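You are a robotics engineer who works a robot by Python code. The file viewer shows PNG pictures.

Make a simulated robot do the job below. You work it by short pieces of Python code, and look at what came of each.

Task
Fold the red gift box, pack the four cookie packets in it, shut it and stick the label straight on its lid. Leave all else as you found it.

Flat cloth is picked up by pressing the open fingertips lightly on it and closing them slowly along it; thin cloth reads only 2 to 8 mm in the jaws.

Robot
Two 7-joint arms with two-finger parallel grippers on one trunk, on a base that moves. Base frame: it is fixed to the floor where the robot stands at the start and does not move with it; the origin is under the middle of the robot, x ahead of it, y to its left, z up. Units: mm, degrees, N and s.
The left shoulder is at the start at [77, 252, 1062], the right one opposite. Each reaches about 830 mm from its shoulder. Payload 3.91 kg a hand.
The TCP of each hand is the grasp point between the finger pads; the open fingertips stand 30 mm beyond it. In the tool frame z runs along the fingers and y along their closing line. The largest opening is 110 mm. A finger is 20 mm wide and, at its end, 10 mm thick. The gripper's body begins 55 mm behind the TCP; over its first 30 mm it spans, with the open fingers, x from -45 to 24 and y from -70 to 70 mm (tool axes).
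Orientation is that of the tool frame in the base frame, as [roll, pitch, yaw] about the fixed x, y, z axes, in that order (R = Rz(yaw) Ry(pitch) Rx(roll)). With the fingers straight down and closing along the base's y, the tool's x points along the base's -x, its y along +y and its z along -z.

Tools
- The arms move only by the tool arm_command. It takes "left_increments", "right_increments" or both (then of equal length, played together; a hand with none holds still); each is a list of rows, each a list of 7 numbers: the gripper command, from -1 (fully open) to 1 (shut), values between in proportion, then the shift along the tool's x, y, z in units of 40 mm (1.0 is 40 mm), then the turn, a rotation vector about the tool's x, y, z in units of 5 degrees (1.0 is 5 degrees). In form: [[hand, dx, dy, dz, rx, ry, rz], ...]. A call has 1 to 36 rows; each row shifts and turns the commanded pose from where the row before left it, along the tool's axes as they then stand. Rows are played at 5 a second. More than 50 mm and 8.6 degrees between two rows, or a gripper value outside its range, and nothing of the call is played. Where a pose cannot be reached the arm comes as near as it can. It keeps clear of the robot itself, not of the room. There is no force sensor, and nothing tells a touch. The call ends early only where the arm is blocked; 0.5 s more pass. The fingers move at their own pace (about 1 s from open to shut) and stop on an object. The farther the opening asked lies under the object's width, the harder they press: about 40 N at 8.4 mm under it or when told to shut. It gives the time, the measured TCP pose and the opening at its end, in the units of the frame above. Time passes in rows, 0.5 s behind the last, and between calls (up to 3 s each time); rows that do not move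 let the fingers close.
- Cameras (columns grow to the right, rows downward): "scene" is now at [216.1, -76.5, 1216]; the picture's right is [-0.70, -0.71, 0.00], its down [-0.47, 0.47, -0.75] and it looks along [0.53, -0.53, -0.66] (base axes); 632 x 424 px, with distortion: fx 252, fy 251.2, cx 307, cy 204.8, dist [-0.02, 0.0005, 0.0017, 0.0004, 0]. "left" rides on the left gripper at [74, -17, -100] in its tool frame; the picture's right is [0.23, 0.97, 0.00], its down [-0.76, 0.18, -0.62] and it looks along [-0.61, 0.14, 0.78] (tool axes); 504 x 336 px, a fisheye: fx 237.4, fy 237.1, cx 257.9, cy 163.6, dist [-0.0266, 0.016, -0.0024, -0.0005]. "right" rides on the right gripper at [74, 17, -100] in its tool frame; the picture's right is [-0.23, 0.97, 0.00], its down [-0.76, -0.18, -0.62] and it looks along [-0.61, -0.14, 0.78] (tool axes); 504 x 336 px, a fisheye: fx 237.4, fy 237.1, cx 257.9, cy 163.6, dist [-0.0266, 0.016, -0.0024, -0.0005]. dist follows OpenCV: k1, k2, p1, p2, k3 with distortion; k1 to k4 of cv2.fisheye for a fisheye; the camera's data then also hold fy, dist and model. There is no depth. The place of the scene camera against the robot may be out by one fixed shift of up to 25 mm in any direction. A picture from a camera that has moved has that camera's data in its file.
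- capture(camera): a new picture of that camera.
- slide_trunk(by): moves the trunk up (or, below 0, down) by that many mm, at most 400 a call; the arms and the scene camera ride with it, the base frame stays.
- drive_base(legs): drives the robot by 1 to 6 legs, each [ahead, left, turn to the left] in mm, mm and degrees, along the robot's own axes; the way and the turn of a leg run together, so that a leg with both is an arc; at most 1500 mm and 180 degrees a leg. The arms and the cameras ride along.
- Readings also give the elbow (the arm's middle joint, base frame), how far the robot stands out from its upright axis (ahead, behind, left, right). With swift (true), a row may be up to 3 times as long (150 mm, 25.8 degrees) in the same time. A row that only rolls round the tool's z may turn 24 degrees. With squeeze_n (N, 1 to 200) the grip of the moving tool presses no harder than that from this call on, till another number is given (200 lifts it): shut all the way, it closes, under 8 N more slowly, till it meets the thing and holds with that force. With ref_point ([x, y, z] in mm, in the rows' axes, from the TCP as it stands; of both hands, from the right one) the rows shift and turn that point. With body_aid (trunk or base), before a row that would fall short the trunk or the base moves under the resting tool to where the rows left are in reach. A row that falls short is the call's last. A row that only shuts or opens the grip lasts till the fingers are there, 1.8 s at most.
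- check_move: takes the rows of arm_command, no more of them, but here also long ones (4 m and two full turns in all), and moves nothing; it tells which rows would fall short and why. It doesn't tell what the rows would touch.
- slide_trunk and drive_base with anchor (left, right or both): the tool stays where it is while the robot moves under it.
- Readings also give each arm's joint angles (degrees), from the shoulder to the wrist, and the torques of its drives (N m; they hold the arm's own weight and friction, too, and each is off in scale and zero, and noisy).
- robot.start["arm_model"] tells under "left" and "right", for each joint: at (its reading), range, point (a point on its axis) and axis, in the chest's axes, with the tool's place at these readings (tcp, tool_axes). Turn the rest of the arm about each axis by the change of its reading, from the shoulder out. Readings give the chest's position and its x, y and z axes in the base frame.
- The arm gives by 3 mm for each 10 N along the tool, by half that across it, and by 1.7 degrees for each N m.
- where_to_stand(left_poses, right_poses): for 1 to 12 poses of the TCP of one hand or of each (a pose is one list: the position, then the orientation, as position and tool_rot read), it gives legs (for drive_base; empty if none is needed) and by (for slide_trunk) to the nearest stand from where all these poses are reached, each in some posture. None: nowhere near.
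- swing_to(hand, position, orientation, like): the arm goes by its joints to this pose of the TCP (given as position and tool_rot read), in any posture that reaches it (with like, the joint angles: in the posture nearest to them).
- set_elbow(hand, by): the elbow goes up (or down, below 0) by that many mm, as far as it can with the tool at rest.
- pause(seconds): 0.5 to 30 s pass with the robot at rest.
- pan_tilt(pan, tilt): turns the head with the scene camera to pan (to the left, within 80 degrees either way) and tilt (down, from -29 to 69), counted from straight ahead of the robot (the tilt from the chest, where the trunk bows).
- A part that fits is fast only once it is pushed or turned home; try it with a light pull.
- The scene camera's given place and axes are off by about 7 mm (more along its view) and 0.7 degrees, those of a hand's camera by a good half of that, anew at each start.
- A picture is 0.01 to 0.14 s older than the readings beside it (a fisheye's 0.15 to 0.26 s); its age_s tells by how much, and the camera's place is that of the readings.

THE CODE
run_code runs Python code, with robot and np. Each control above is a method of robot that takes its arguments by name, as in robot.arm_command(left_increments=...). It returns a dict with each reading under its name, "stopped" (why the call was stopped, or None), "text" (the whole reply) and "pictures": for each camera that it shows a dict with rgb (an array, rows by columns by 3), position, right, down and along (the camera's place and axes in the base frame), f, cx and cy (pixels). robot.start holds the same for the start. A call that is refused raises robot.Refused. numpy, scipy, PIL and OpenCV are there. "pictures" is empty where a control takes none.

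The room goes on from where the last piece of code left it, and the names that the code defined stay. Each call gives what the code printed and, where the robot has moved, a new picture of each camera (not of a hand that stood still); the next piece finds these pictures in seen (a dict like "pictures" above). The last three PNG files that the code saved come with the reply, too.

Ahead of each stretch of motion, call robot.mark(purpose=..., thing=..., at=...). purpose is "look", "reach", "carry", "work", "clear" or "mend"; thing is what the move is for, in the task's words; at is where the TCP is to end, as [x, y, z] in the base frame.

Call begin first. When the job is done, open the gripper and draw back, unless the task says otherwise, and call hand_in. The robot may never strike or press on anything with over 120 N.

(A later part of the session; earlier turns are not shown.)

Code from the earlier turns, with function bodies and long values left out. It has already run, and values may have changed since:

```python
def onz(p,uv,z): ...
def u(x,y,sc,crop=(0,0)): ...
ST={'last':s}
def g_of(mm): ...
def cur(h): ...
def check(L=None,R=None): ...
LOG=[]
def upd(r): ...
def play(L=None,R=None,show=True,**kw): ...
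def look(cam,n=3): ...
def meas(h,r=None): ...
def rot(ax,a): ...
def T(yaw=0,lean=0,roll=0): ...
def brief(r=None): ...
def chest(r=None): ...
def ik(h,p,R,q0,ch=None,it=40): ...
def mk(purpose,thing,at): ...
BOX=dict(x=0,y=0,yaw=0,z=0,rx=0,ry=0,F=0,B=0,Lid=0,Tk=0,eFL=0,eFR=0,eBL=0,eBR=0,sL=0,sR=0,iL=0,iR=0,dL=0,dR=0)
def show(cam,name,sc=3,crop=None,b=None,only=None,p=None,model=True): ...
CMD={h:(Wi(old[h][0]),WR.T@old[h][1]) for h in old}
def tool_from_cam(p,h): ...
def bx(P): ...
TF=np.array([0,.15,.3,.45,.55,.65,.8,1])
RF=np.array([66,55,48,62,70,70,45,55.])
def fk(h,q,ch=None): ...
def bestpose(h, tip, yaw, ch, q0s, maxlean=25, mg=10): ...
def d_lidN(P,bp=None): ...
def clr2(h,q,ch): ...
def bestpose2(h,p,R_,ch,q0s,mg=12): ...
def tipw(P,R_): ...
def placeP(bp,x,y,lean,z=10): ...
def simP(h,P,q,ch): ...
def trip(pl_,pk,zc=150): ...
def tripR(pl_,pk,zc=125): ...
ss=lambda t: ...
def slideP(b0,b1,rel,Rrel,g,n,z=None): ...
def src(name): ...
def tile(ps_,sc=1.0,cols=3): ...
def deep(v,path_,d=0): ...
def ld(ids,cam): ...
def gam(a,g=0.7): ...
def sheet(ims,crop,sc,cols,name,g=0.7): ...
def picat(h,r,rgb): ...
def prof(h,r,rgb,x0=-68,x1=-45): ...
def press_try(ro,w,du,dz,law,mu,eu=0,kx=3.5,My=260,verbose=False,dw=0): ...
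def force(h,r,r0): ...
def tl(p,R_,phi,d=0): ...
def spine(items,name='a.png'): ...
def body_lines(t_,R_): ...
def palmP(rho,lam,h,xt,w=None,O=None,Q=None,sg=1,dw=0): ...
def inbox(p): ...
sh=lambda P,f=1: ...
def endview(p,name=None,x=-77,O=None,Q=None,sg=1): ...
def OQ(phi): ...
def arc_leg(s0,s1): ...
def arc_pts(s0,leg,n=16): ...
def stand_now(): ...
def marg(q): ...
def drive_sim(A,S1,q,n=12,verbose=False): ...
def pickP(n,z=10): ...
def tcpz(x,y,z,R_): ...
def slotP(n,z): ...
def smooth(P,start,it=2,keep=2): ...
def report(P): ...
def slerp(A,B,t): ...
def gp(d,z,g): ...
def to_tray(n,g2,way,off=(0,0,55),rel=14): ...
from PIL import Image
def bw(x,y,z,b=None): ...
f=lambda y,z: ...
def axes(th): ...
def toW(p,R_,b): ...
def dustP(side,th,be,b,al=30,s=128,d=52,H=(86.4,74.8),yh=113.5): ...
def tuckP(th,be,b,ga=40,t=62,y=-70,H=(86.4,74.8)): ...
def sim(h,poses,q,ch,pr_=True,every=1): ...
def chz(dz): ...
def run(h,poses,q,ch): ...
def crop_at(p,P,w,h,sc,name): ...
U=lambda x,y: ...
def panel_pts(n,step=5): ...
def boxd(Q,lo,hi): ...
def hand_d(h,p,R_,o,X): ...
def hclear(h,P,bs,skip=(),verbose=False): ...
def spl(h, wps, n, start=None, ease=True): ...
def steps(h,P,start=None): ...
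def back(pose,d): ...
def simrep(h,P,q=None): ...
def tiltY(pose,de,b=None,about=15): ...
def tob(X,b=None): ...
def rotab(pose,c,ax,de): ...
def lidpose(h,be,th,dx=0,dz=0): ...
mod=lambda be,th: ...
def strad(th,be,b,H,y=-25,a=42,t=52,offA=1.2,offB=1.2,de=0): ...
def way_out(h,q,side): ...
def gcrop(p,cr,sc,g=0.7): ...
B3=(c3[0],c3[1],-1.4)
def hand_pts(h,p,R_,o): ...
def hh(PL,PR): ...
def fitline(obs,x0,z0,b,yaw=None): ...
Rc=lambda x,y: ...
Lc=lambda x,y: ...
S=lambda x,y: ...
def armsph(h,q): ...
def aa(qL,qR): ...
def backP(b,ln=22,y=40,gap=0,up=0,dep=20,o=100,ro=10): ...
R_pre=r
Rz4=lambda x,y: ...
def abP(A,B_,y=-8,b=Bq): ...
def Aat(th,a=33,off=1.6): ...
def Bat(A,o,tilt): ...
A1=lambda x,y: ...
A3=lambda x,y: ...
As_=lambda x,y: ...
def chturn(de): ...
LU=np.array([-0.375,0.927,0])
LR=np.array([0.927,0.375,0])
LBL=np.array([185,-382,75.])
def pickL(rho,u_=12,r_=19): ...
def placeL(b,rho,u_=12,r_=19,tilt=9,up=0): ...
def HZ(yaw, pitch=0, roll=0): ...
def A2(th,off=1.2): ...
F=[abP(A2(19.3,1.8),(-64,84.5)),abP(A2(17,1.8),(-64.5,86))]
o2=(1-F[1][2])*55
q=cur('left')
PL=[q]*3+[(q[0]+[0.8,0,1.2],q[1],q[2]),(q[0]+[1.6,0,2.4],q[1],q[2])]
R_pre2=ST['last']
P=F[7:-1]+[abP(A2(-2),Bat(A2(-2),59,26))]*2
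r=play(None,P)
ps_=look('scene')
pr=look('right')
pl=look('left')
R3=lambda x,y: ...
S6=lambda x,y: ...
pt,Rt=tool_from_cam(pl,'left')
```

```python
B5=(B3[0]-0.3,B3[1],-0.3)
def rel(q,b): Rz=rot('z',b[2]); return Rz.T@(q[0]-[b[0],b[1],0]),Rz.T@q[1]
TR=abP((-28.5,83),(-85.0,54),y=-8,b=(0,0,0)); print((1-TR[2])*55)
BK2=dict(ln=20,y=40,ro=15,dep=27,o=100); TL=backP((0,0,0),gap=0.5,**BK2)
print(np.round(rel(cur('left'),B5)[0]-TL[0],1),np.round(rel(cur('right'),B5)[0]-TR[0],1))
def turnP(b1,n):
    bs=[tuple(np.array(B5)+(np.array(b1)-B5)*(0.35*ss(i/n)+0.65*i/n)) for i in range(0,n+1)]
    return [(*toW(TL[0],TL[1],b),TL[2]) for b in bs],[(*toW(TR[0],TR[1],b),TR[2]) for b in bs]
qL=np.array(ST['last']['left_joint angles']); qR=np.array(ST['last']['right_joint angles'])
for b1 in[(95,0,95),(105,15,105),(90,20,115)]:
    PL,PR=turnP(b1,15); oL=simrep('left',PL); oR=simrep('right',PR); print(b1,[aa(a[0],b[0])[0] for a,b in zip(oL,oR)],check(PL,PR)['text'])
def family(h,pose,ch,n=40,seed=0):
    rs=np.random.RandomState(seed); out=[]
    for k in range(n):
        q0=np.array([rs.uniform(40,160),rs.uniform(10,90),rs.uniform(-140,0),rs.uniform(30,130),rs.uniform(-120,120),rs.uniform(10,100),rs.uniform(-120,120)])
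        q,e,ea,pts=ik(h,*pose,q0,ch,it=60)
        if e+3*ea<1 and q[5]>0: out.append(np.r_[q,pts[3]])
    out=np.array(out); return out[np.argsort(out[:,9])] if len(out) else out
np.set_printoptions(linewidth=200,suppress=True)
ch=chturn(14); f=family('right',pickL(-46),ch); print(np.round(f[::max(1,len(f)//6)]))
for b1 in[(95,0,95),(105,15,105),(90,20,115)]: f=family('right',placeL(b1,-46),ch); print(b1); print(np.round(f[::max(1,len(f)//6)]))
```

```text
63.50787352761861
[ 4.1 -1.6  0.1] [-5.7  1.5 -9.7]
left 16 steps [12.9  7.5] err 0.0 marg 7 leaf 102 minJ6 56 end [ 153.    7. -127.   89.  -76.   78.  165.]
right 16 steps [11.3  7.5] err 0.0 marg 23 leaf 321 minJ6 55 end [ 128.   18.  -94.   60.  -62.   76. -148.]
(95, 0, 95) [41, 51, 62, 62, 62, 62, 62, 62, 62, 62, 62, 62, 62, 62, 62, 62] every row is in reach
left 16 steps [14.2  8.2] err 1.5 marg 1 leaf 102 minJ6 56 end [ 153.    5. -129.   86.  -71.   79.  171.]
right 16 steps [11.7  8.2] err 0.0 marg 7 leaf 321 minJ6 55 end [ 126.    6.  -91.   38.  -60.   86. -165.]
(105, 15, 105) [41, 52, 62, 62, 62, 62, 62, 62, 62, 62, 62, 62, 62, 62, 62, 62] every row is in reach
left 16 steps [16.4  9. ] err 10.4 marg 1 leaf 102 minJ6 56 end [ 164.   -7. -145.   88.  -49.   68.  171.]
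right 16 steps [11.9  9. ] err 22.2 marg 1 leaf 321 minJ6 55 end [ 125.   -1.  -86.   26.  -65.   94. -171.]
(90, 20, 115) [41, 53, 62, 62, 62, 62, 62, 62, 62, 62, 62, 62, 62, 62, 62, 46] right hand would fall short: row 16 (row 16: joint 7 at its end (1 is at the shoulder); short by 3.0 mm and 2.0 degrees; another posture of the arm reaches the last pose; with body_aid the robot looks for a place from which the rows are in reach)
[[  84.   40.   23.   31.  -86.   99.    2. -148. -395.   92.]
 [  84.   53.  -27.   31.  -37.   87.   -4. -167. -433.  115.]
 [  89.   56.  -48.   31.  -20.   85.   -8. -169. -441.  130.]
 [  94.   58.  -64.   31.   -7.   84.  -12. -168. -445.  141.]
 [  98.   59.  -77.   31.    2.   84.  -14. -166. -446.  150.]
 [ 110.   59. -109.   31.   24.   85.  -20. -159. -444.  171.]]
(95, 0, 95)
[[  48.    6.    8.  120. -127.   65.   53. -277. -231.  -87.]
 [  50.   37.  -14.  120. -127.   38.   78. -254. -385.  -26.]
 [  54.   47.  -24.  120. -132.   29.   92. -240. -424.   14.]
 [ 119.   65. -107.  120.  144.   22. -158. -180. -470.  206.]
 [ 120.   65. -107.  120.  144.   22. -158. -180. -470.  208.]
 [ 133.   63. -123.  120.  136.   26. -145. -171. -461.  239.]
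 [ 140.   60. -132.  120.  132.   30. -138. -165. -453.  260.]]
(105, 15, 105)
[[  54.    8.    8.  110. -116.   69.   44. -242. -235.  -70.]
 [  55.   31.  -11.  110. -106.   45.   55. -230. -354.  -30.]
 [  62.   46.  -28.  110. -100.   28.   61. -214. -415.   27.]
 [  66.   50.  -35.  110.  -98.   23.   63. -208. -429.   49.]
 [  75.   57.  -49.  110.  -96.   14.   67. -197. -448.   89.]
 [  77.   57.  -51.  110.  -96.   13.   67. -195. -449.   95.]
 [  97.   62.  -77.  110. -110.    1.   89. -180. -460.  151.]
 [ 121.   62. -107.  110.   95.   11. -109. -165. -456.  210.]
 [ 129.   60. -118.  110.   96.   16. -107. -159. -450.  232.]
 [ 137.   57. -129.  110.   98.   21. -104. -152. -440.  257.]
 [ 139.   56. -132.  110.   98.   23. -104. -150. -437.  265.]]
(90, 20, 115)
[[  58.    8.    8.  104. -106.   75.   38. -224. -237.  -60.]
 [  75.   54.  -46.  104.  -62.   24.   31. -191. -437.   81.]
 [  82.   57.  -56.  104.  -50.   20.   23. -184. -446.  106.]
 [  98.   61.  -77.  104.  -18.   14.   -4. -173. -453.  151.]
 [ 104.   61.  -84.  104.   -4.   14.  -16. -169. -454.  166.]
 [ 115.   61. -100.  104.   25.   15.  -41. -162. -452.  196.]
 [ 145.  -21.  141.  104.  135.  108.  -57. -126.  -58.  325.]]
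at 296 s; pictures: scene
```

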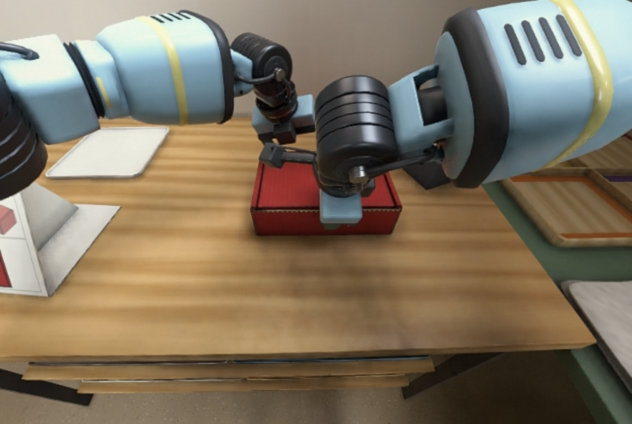

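```python
def lowz(h,q,ch):
    p,R_,pts,_=fk(h,q,ch); C=pts[3]+(pts[5]-pts[3])*TF[:,None]; return (C[:,2]-RF).min()
for de in(12,16):
  ch=chturn(de); pk=pickL(-46); q0=ik('right',*pk,np.array([110,59,-109,31,24,85,-20.]),ch)[0]
  for b1 in[(115,-10,75),(115,0,90),(115,0,100),(100,-20,100)]:
    pl_=placeL(b1,-46,tilt=13); up=placeL(b1,-46,tilt=13,up=35)
    P=spl('right',[(pk[0]+[0,-6,45],pk[1],1),(np.array([120,-300,150.]),slerp(pk[1],up[1],0.4),1),(*up,1),(*pl_,1)],None,start=(*pk,1))
    o=simP('right',P,q0,ch); Q=np.array([k[0] for k in o])
    print(de,b1,len(P),'err %.1f'%max(k[1] for k in o),'maxstep',np.round(np.abs(np.diff(Q,axis=0)).max(0)),'end',np.round(Q[-1]),'elb',np.round(o[-1][3]),'low %.0f'%min(lowz('right',q,ch) for q in Q))
```

```text
12 (115, -10, 75) 12 err 0.0 maxstep [36. 11. 40. 25. 10. 19. 11.] end [ 79.  52. -57. 127.  -0. -50. -33.] elb [-195. -439.   83.] low 17
12 (115, 0, 90) 12 err 0.0 maxstep [16. 10. 18. 24.  8. 17.  9.] end [ 91.  59. -69. 119.  10. -25. -34.] elb [-193. -461.  130.] low 50
12 (115, 0, 100) 11 err 0.0 maxstep [ 8. 11.  8. 24.  5. 16.  5.] end [105.  61. -84. 111.  14.  -7. -34.] elb [-185. -466.  170.] low 52
12 (100, -20, 100) 11 err 0.0 maxstep [ 9. 10.  8. 23.  5. 15.  6.] end [103.  65. -83. 115.  13.  -6. -34.] elb [-204. -482.  173.] low 51
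16 (115, -10, 75) 12 err 0.0 maxstep [35. 11. 36. 23. 25. 18. 24.] end [101.  63. -84. 130.  -7. -52. -11.] elb [-165. -451.  162.] low 50
16 (115, 0, 90) 12 err 0.0 maxstep [25. 10. 27. 22.  9. 16. 11.] end [ 85.  65. -63. 122.   7. -26. -32.] elb [-188. -464.  134.] low 50
16 (115, 0, 100) 11 err 0.0 maxstep [10. 10.  9. 23.  6. 15.  7.] end [100.  68. -80. 115.  11.  -8. -31.] elb [-181. -468.  171.] low 52
16 (100, -20, 100) 11 err 0.0 maxstep [11.  9.  9. 21.  7. 15.  8.] end [ 98.  72. -78. 118.   9.  -7. -29.] elb [-201. -484.  175.] low 51
at 296 s; pictures: none, as the robot has not moved
```

```python
B6=(112,-2,88.); PL,PR=turnP(B6,14)
print(steps('left',PL),steps('right',PR),check(PL,PR)['text'])
mk('reach','red gift box',PR[0][0])
q=cur('right'); mid=((q[0]+PR[0][0])/2+[-2,0,2],slerp(q[1],PR[0][1],0.5),PR[0][2])
r=play([cur('left'),PL[0],PL[0]],[mid,PR[0],PR[0]])
ps_=look('scene'); pr=look('right'); pl=look('left')
Image.fromarray(gcrop(ps_,(230,120,420,250),6,0.7)).save('a.png'); Image.fromarray(gcrop(pr,(110,0,440,220),3,0.7)).save('b.png')
```

```text
[11.8  7.4] [11.3  7.4] every row is in reach
["left joints allow a turn about the tool's z of: [220.0, -140.0]", "right joints allow a turn about the tool's z of: [190.0, -170.0]"]
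left pos [167.7  21.5  81.6] open 99.9 err [0.1 0.3 0.8] [-0.  -0.3 -0.1] J [135.4, 11.4, -109.4, 62.1, -76.2, 57.3, 48.4] elb [-115.  287.  286.] tq [21.89, -0.06, 6.22, -1.9, 0.06, -0.42, -0.15]
right pos [  5.8 -35.1  94.6] open 63.2 err [-0.3 -1.4 -0.6] [-0.1 -0.1 -0. ] J [146.6, 16.0, -110.3, 105.5, -98.6, 69.6, -0.4] elb [-164. -319.  350.] tq [18.15, 1.89, 7.41, -3.21, -0.62, -0.05, -0.07]
at 296 s; pictures: scene, right, left, a.png, b.png
```

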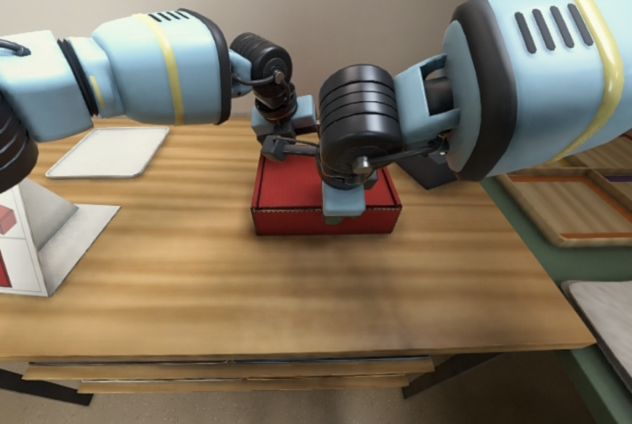

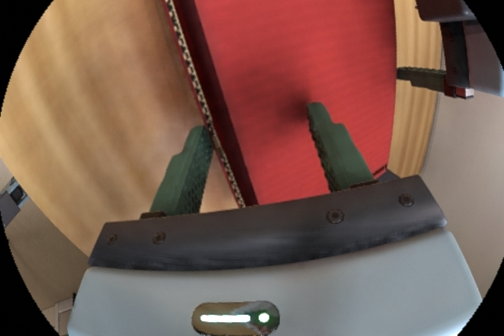

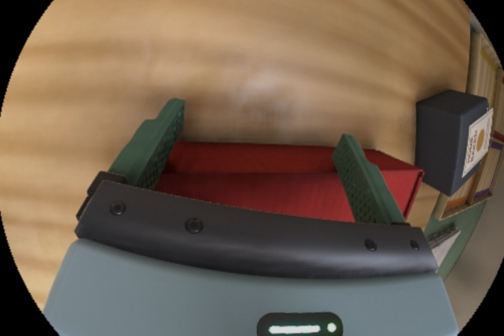

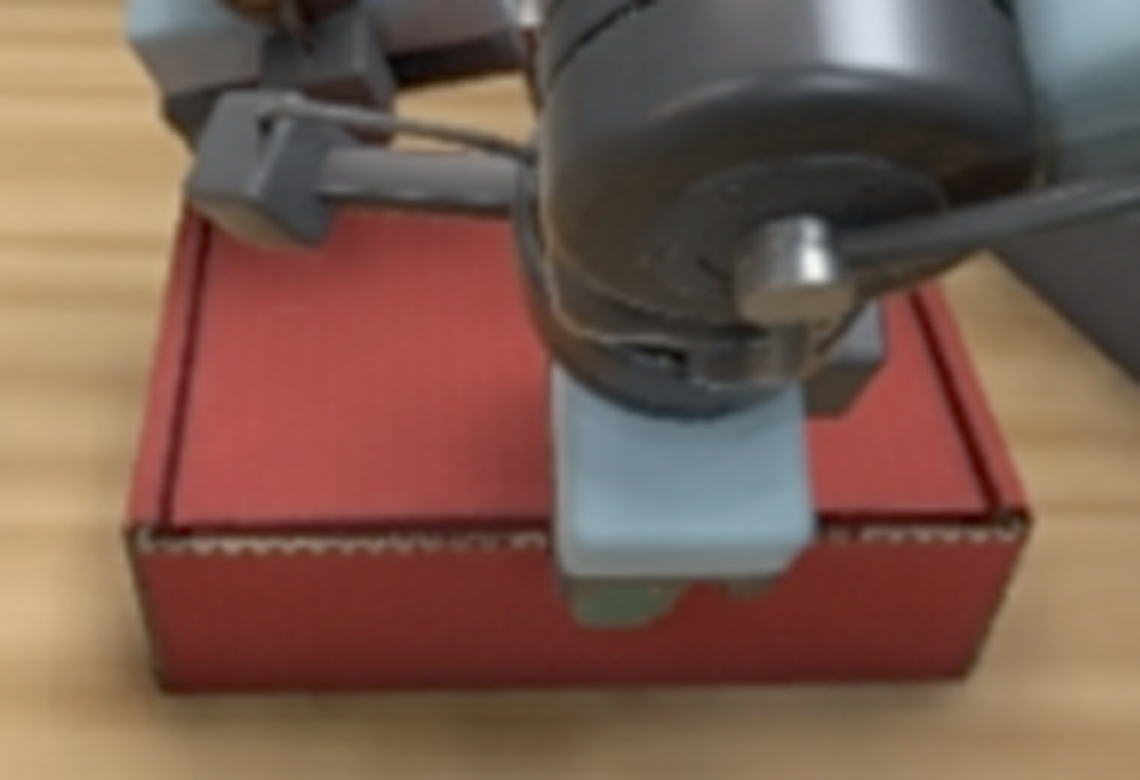

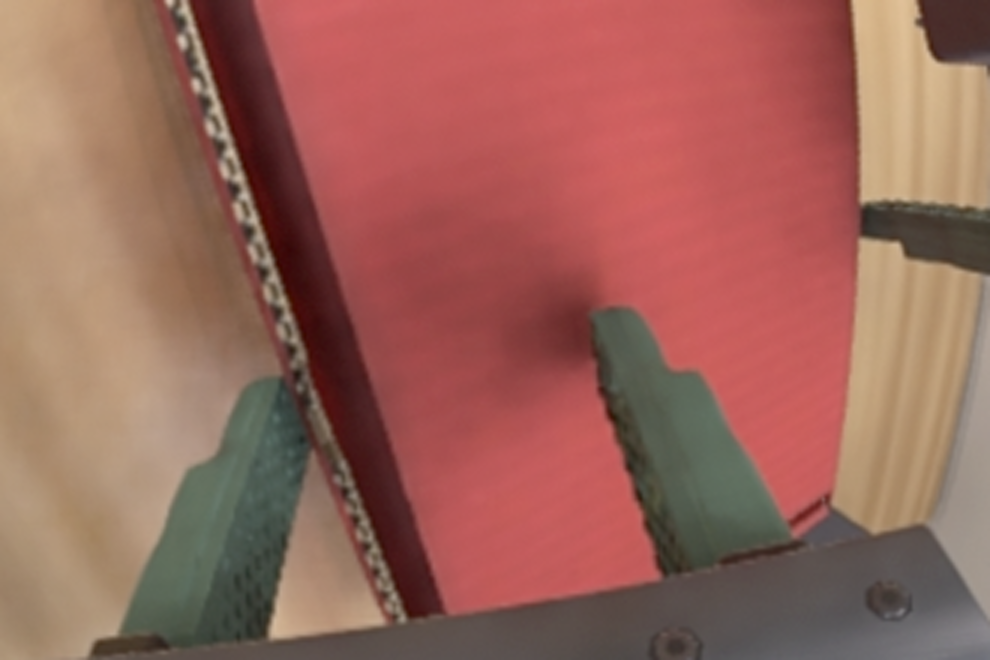

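```python
mk('carry','red gift box',PR[-1][0])
r=play(PL[1:7],PR[1:7])
ps_=look('scene'); pr=look('right'); pl=look('left')
bb=tuple(np.array(B5)+(np.array(B6)-B5)*(0.35*ss(6/14)+0.65*6/14)); print(bb)
mc=dict(BOX,x=bb[0],y=bb[1],yaw=bb[2],F=84.5,B=90,Lid=91,Tk=88,dL=90,dR=90)
show('scene','a.png',4,(190,80,460,300),p=ps_,b=mc,only=['Lid','F','base']); show('right','b.png',2,p=pr,b=mc,only=['Lid','F']); show('left','c.png',2,p=pl,b=mc,only=['Lid','B']);
```

```text
["left joints allow a turn about the tool's z of: [270.0, -70.0]", "right joints allow a turn about the tool's z of: [220.0, -120.0]"]
left pos [137.2  77.5  81.9] open 99.9 err [1.3 1.3 1.1] [-0.  -0.4  0.3] J [145.7, 15.0, -121.5, 79.6, -85.8, 58.6, 100.2] elb [-130.  310.  340.] tq [19.66, -0.43, 6.74, -2.61, 0.02, -0.26, -0.12]
right pos [ 39.3 -63.2  94.8] open 63.6 err [-0.1  1.2 -0.4] [ 0.2 -0.  -0.1] J [141.7, 27.8, -107.8, 102.0, -91.3, 55.9, -52.1] elb [-173. -385.  317.] tq [17.94, -0.47, 8.18, -2.65, -0.38, -0.71, 0.01]
(np.float64(91.32801145824412), np.float64(-16.082762880801376), np.float64(36.46163265306122))
at 298 s; pictures: scene, right, left, a.png, b.png, c.png
```

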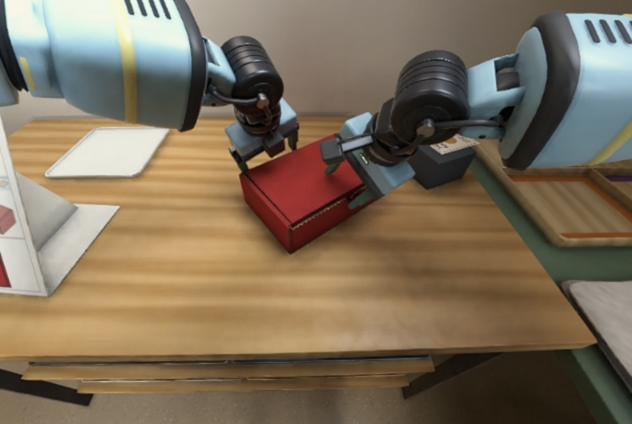

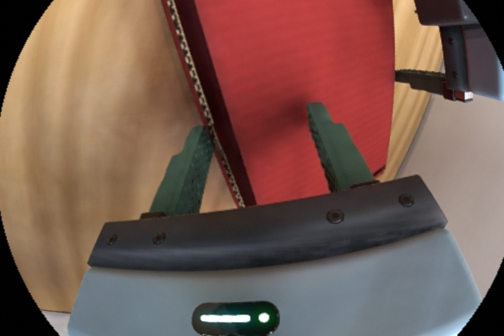

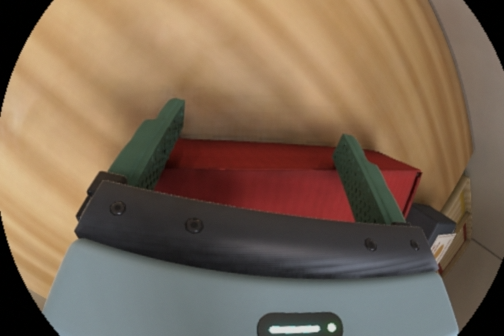

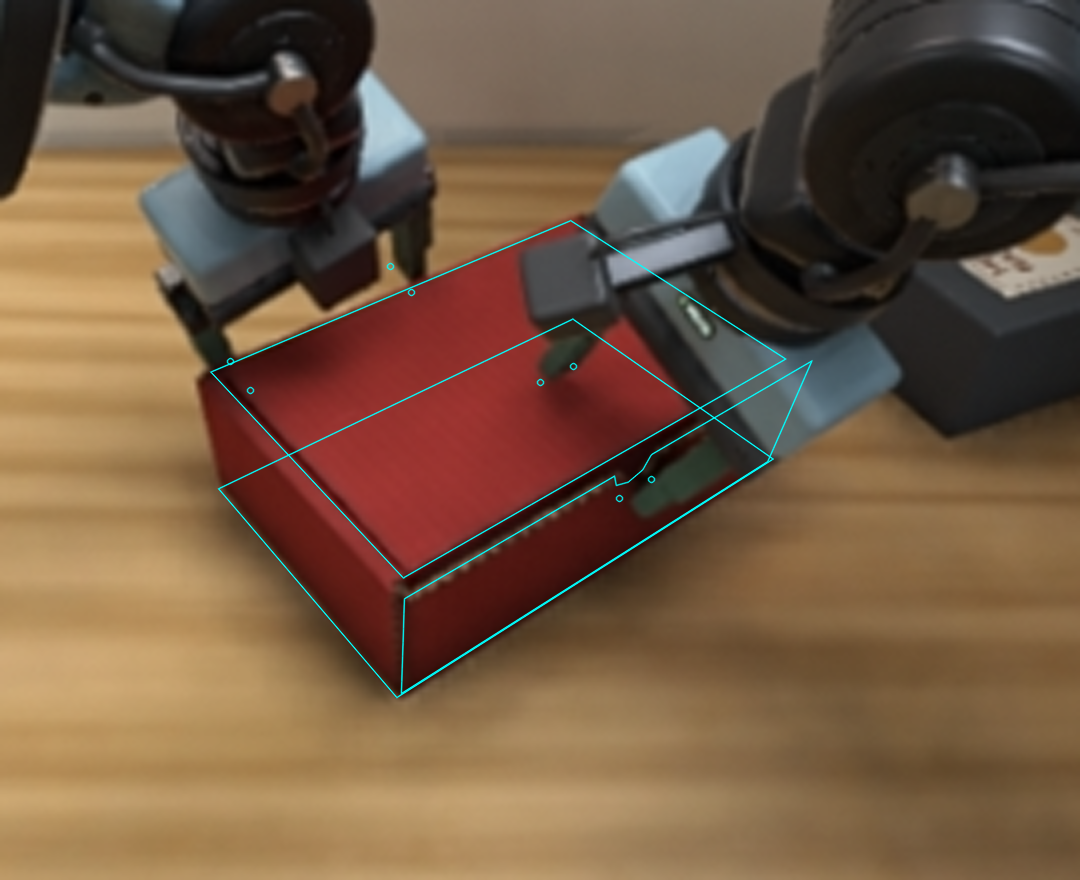

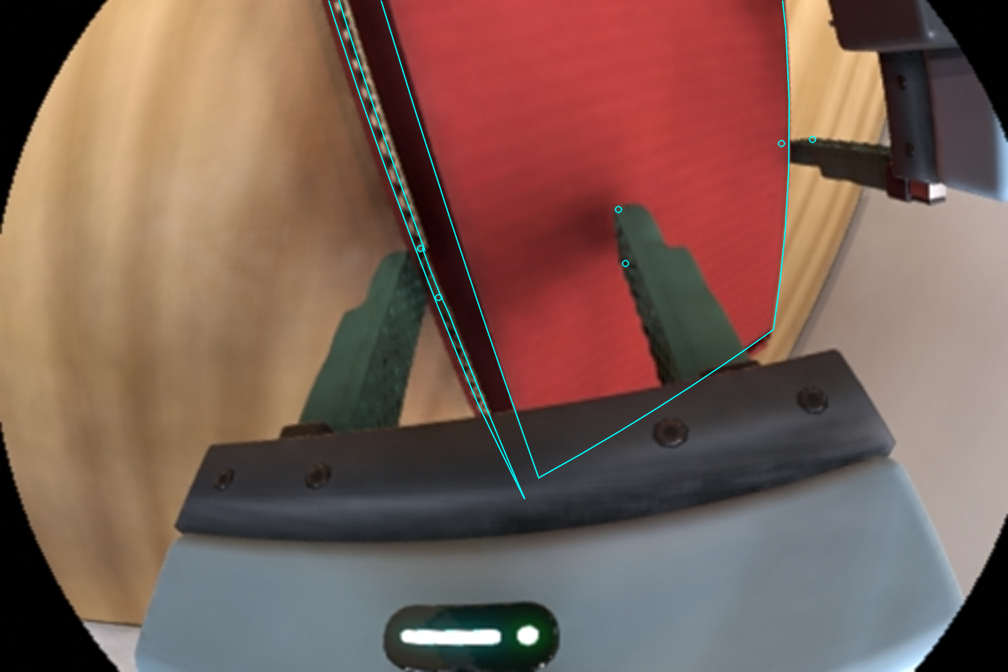

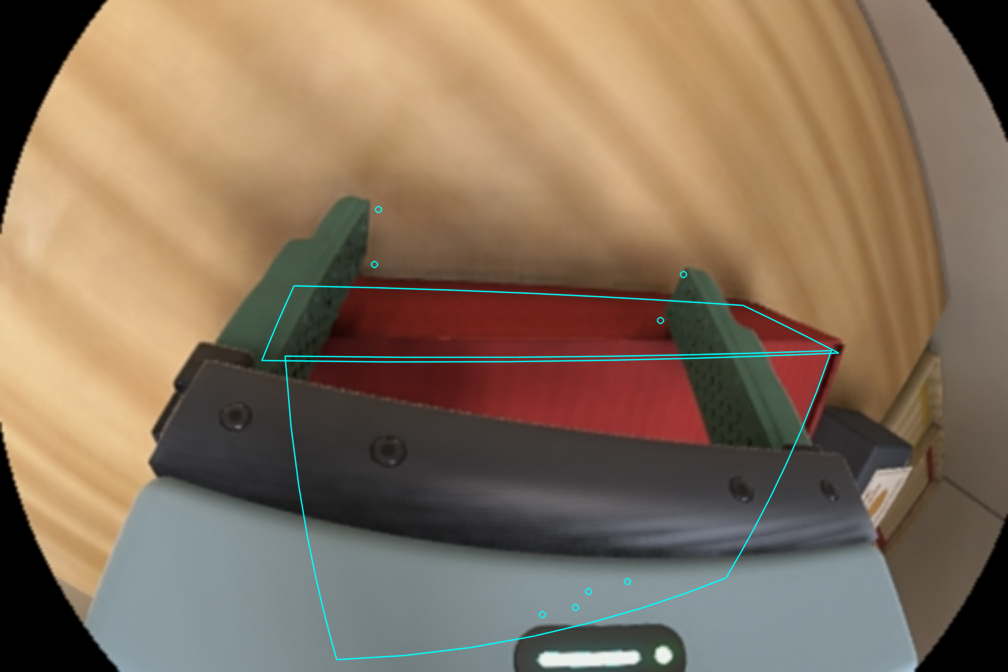

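```python
r=play(PL[7:],PR[7:])
ps_=look('scene'); pr=look('right'); pl=look('left')
mc=dict(BOX,x=B6[0],y=B6[1],yaw=B6[2],F=84.5,B=90,Lid=91,Tk=88,dL=90,dR=90); BOX.update(mc)
show('scene','a.png',4,(190,80,460,300),p=ps_,only=['Lid','F','base']); show('right','b.png',2,p=pr,only=['Lid','F']); show('left','c.png',2,p=pl,only=['Lid','B']);
```

```text
["left joints allow a turn about the tool's z of: [320.0, -20.0]", "right joints allow a turn about the tool's z of: [330.0, -30.0]"]
left pos [67.7 90.4 81.9] open 99.8 err [0.2 0.1 1.1] [ 0.1 -0.1  0.1] J [148.3, 9.5, -122.4, 84.8, -82.6, 79.3, 156.0] elb [-133.  280.  356.] tq [19.1, 1.03, 6.09, -2.32, -0.23, -0.31, -0.04]
right pos [114.8 -72.3  95.6] open 63.4 err [-2.7  0.4  0.4] [-0.1  0.   0.3] J [127.5, 18.6, -92.6, 61.0, -64.4, 74.0, -140.9] elb [-138. -329.  253.] tq [22.31, -0.31, 7.04, -0.29, 0.61, -0.42, 0.01]
at 300 s; pictures: scene, right, left, a.png, b.png, c.png
```

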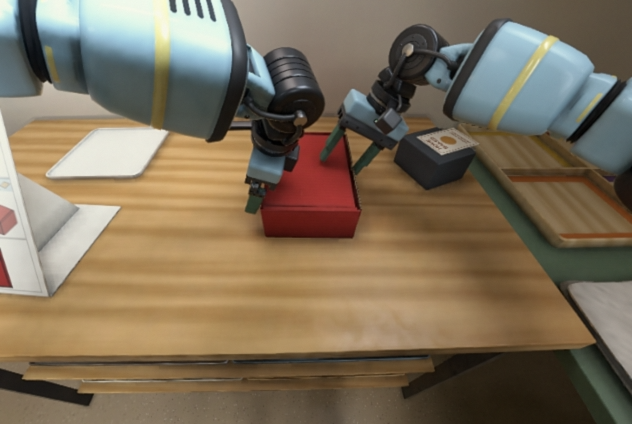

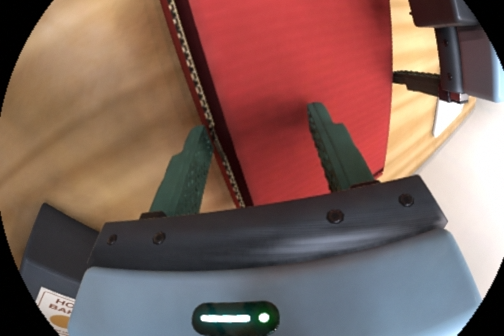

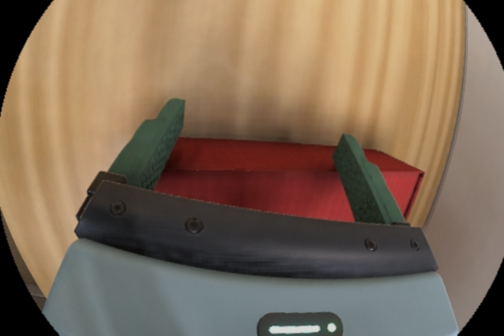

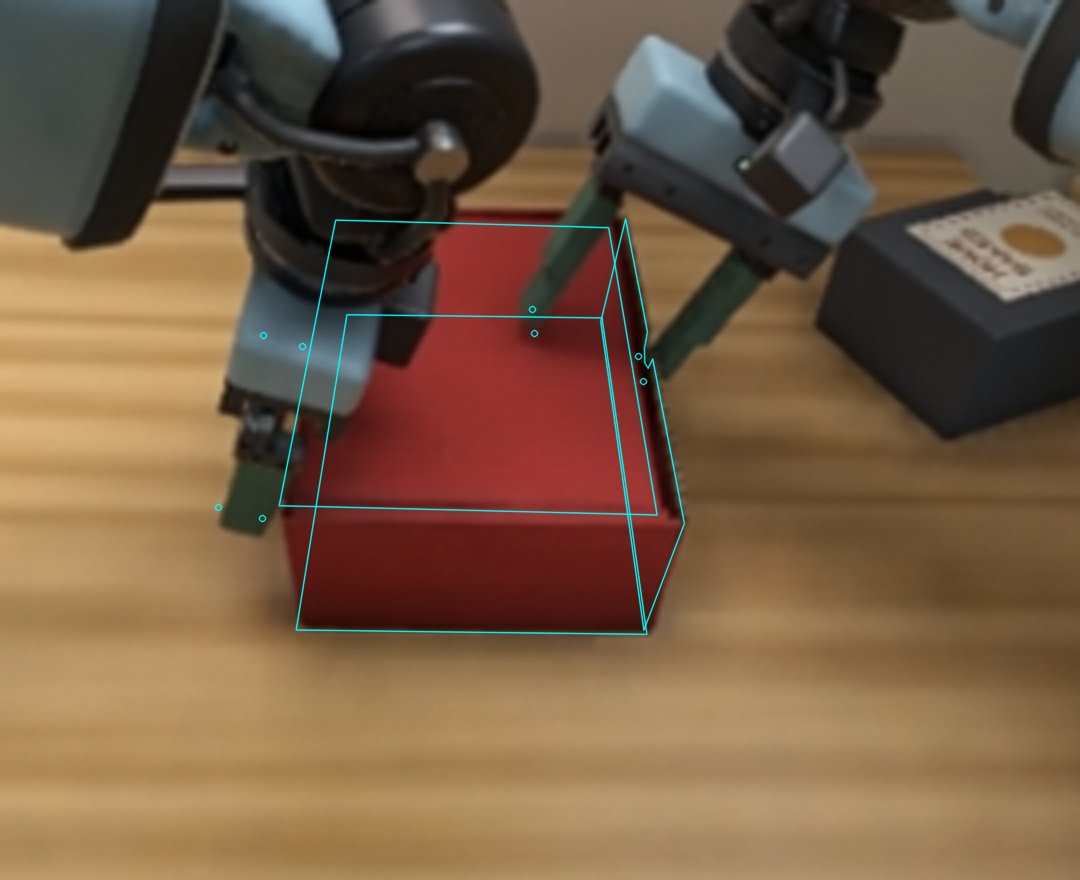

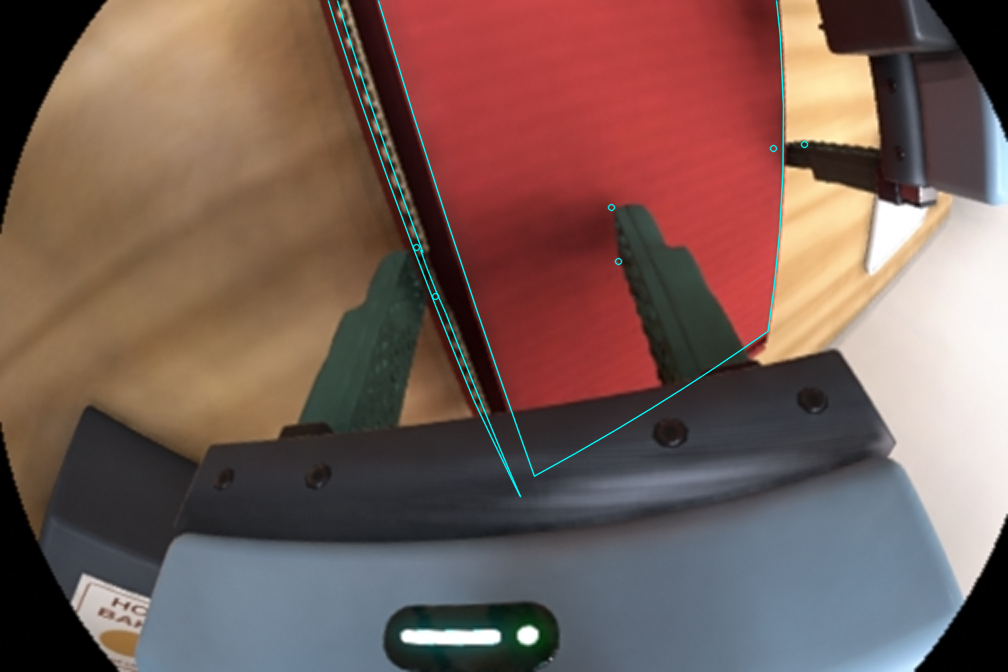

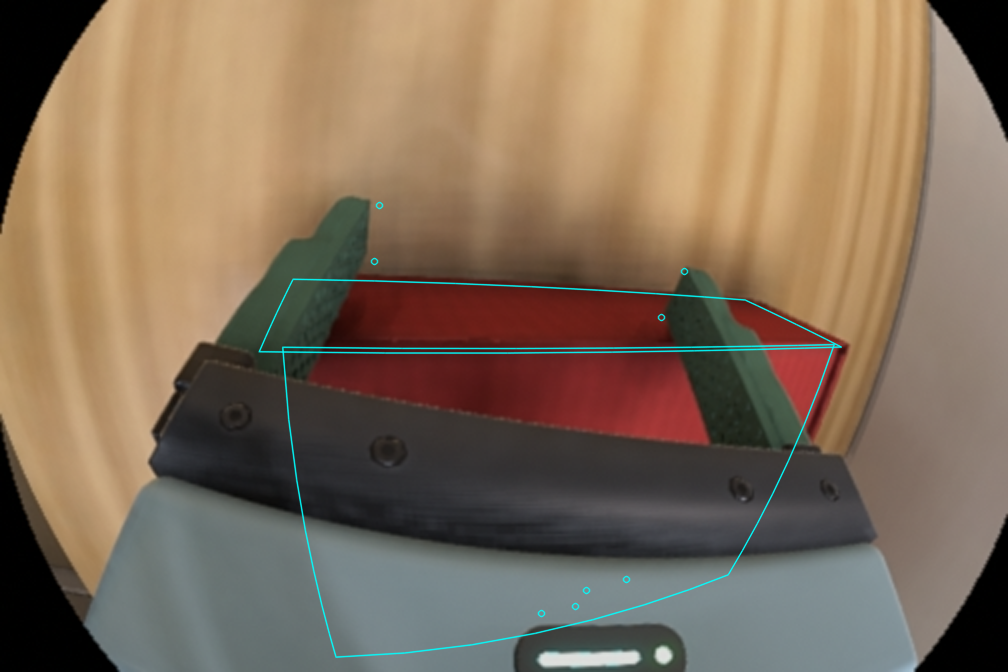

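```python
B6=(114,-2,89.); BOX.update(x=114,yaw=89)
s_now=stand_now(); LEG=[45.,-22.,3.]
def after_leg(s,leg):
    th=np.radians(leg[2]); v=rot('z',np.degrees(th/2))[:2,:2]@np.array(leg[:2])*np.sin(th/2)/(th/2); return np.r_[s[:2]+rot('z',s[2])[:2,:2]@v,s[2]+leg[2]]
s_new=after_leg(s_now,LEG); Q=rot('z',LEG[2]); o0=np.r_[s_now[:2],0]; o1=np.r_[s_new[:2],0]
fwd=lambda q:(o1+Q@(q[0]-o0),Q@q[1]); inv=lambda q:(o0+Q.T@(q[0]-o1),Q.T@q[1])
ch2=fwd(chest())
RHO=-46; pk=pickL(RHO)
RM=HZ(62,38,90); print(np.round(RM,2)); M1=(np.array([165,-425,135.])-30*RM[:,2],RM); M0=inv(M1)
g24=g_of(26); p,R_,g=cur('right')
PR=spl('right',[(p+[0,-10,28],slerp(R_,M0[1],0.06),g),(np.array([108,-200,172.]),slerp(R_,M0[1],0.45),g_of(45)),(*M0,g24)],None)
RL=T(269,13); pin=(bw(46,-20,80,B6)-30*RL[:,2],RL); hov=inv((pin[0]+[0,18,62],RL)); p,R_,g=cur('left')
PL=spl('left',[(p+[0,10,22],slerp(R_,RL,0.08),g),(p+[6,8,62],slerp(R_,RL,0.4),g_of(75)),(*hov,g_of(36))],10)
oR=simrep('right',PR); oL=simrep('left',PL); print(hclear('right',PR,BOX),hclear('left',PL,BOX),[aa(oL[min(i,9)][0],oR[i][0])[0] for i in range(len(oR))]); print(check(PL,PR)['text'])
P2=spl('right',[(back(pk,48)[0]+[0,0,22],HZ(112+RHO,12,28),g24),(*back(pk,36),g24),(*pk,g24)],None,start=(*M1,g24))
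o=simP('right',P2,oR[-1][0],ch2); print(len(P2),max(k[1] for k in o),np.round([k[0] for k in o])[::2],[round(lowz('right',k[0],ch2)) for k in o])
o=simP('left',[(*pin,0)],oL[-1][0],ch2); print(np.round(o[-1][0]),o[-1][1])
```

```text
[[-0.29 -0.88  0.37]
 [-0.54  0.47  0.7 ]
 [-0.79 -0.   -0.62]]
right 12 steps [44.6  7.1] err 200.2 marg 1 leaf 430 minJ6 71 end [  93.   48.  -17.   61.  -87.   96. -171.]
left 10 steps [18.1  4.1] err 0.0 marg 18 leaf 122 minJ6 79 end [ 143.   16. -105.   64.  -58.   82.  133.]
{'fF': (8.2, 0), 'fLid': (18.0, 0), 'fTk': (19.2, 0)} {'fB': (12.5, 0), 'fLid': (12.5, 0), 'fdL': (15.9, 0), 'fsL': (16.0, 0), 'fiL': (17.0, 0), 'bsL': (39.5, 0)} [77, 98, 130, 170, 214, 258, 297, 336, 376, 419, 466, 494]
right hand would fall short: row 6, 7, 8, 9, 10, 11, 12 (row 6: joint 7 at its end (1 is at the shoulder); short by 7.0 mm and 1.0 degrees; another posture of the arm reaches the last pose; with body_aid the robot looks for a place from which the rows are in reach)
15 526.9554064521959 [[  91.   47.  -14.   62.  -88.   95. -171.]
 [  85.   45.   -6.   63.  -88.   93. -171.]
 [  82.   41.    1.   62.  -88.   92. -171.]
 [  81.   37.    7.   59.  -88.   94. -171.]
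 [  82.   34.   12.   52.  -88.   98. -171.]
 [  81.   31.   16.   50.  -89.   97. -171.]
 [  81.   28.   22.   45.  -88.   99. -171.]
 [  82.   25.   20.   45.  -89.   96.   10.]] [65, 52, 40, 29, 20, 13, 7, 5, 6, 5, -5, -12, -9, -8, -12]
[ 139.   14. -107.   66.  -61.   76.  135.] 3.185713279540014e-13
at 300 s; pictures: scene
```

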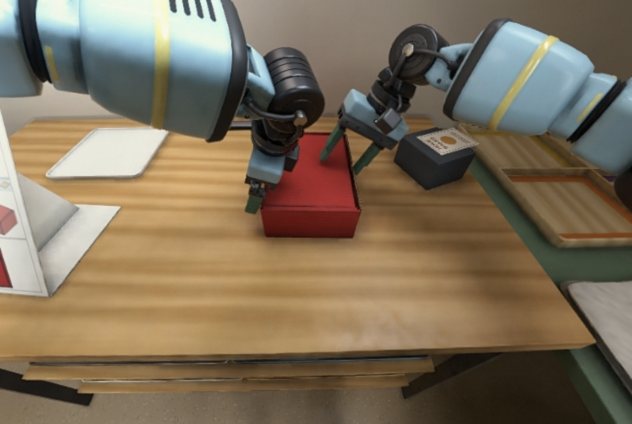

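```python
RM=HZ(62,38,-90); M1=(np.array([165,-425,135.])-30*RM[:,2],RM); M0=inv(M1)
p,R_,g=cur('right')
PR=spl('right',[(p+[0,-10,28],slerp(R_,M0[1],0.06),g),(np.array([108,-200,176.]),slerp(R_,M0[1],0.45),g_of(45)),(*M0,g24)],None)
oR=simrep('right',PR); print(hclear('right',PR,BOX),min(aa(oL[min(i,9)][0],oR[i][0])[0] for i in range(len(oR)))); print(check(PL,PR)['text'])
P2=spl('right',[(back(pk,48)[0]+[0,0,22],HZ(112+RHO,12,-28),g24),(*back(pk,36),g24),(*pk,g24)],None,start=(*M1,g24))
o=simP('right',P2,oR[-1][0],ch2); print(len(P2),max(k[1] for k in o),np.round([k[0] for k in o])[::2],[round(lowz('right',k[0],ch2)) for k in o])
# dispenser and label as points
BC=np.array([[114.,-262],[155,-360],[262,-318],[222,-219]]); gr=np.array([[a,b_] for a in np.linspace(0,1,22) for b_ in np.linspace(0,1,22)])
topP=BC[0]+gr[:,:1]*(BC[1]-BC[0])+gr[:,1:]*(BC[3]-BC[0]); edge=topP[(gr.min(1)==0)|(gr.max(1)==1)]
DISP=np.r_[np.c_[topP,np.full(len(topP),74)],np.concatenate([np.c_[edge,np.full(len(edge),z)] for z in range(0,74,8)])]
LABP=LBL+gr[:,:1]*112*LU+gr[:,1:]*77*LR
def dclear(P,X): return [round(min(v.min() for v in hand_d('right',q[0],q[1],(1-q[2])*55,X))) for q in P]
print(dclear(PR,np.r_[DISP,LABP])); print(dclear(P2,DISP),dclear(P2,LABP))
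```

```text
right 16 steps [36.1  7.6] err 0.0 marg 35 leaf 431 minJ6 70 end [129.  63. -93.  61. -41.  72. -69.]
{'fF': (4.0, 0), 'fLid': (13.4, 0), 'fTk': (14.6, 0)} 76
every row is in reach
15 5.372270049877842e-13 [[128.  62. -93.  59. -38.  73. -67.]
 [125.  60. -93.  54. -31.  75. -61.]
 [121.  59. -92.  50. -23.  76. -53.]
 [117.  58. -92.  48. -16.  76. -45.]
 [113.  58. -91.  48.  -9.  74. -37.]
 [109.  56. -91.  45.  -2.  76. -29.]
 [106.  54. -90.  42.   5.  78. -20.]
 [105.  52. -90.  45.   7.  73. -17.]] [177, 172, 163, 151, 139, 127, 115, 102, 88, 73, 57, 41, 27, 20, 20]
[89, 88, 87, 87, 87, 91, 90, 80, 72, 70, 74, 77, 77, 81, 100, 111]
[78, 73, 69, 65, 61, 58, 55, 52, 49, 47, 45, 43, 41, 31, 12] [72, 66, 60, 55, 49, 44, 40, 35, 32, 28, 26, 25, 21, 14, 13]
at 300 s; pictures: scene
```

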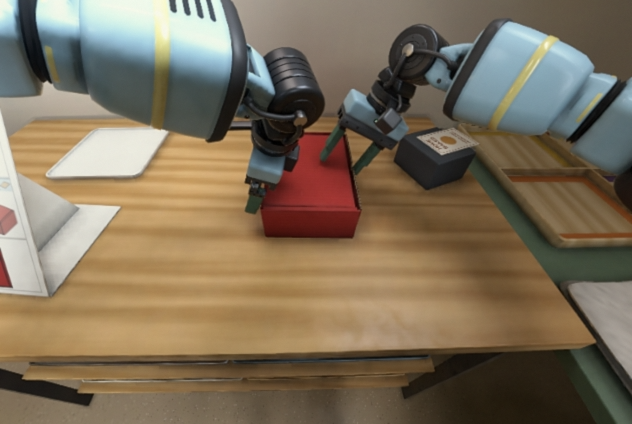

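```python
mk('reach','label',M1[0])
r=play(PL,PR)
ps0=look('scene')
r=robot.drive_base(legs=[LEG]); upd(r); LOG.append(r); print(r['stopped'],[l for l in r['text'].split('\n') if l.startswith(('robot x','stands'))])
HEAD=r['robot x, y, heading'][2]
for h in('left','right'): CMD[h]=meas(h)
print(stand_now(),s_new); brief()
ps_=look('scene'); pr=look('right'); pl=look('left')
show('scene','a.png',2,p=ps_,only=['Lid','F','base']); show('right','b.png',2.5,p=pr,model=False); show('left','c.png',2.5,p=pl,only=['Lid','F']);
```

```text
["left joints allow a turn about the tool's z of: [310.0, -40.0]", "right joints allow a turn about the tool's z of: [250.0, -100.0]"]
left pos [ 93.5  58.2 172.3] open 35.8 err [-0.  -0.6  1.1] [ 0.3 -0.3  0.3] J [143.9, 15.4, -105.5, 63.6, -58.1, 82.3, 133.6] elb [-132.  309.  339.] tq [21.11, 0.05, 6.55, -2.54, 0.29, -0.35, -0.22]
right pos [  84.8 -457.3  154. ] open 26.0 err [-0.8 -1.6  0.5] [ 0.2 -0.1 -0.2] J [130.1, 63.0, -94.3, 60.9, -40.1, 72.0, -69.5] elb [-297. -533.  245.] tq [16.0, -2.35, 7.55, -0.62, 0.66, -0.24, -0.1]
None ['robot x, y, heading: [159.7, -232.7, -21.6]', 'stands out: [675.0, 311.0, 391.0, 649.0]']
[-484.12  -12.55    0.79] [-481.09   -8.45    0.49]
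left pos [132.4  68.6 171.2] open 35.8 err [0. 0. 0.] [0. 0. 0.] J [143.8, 15.7, -105.4, 63.6, -57.9, 82.2, 133.5] elb [-106.  309.  341.] tq [21.24, -0.16, 6.41, -2.25, 0.2, -0.45, -0.17]
right pos [ 152.  -444.9  153.8] open 26.0 err [0. 0. 0.] [0. 0. 0.] J [130.1, 62.9, -94.3, 61.0, -40.2, 72.0, -69.6] elb [-225. -540.  247.] tq [16.13, -1.88, 7.36, -0.45, 0.66, -0.41, -0.04]
at 305 s; pictures: scene, right, left, a.png, b.png, c.png
```

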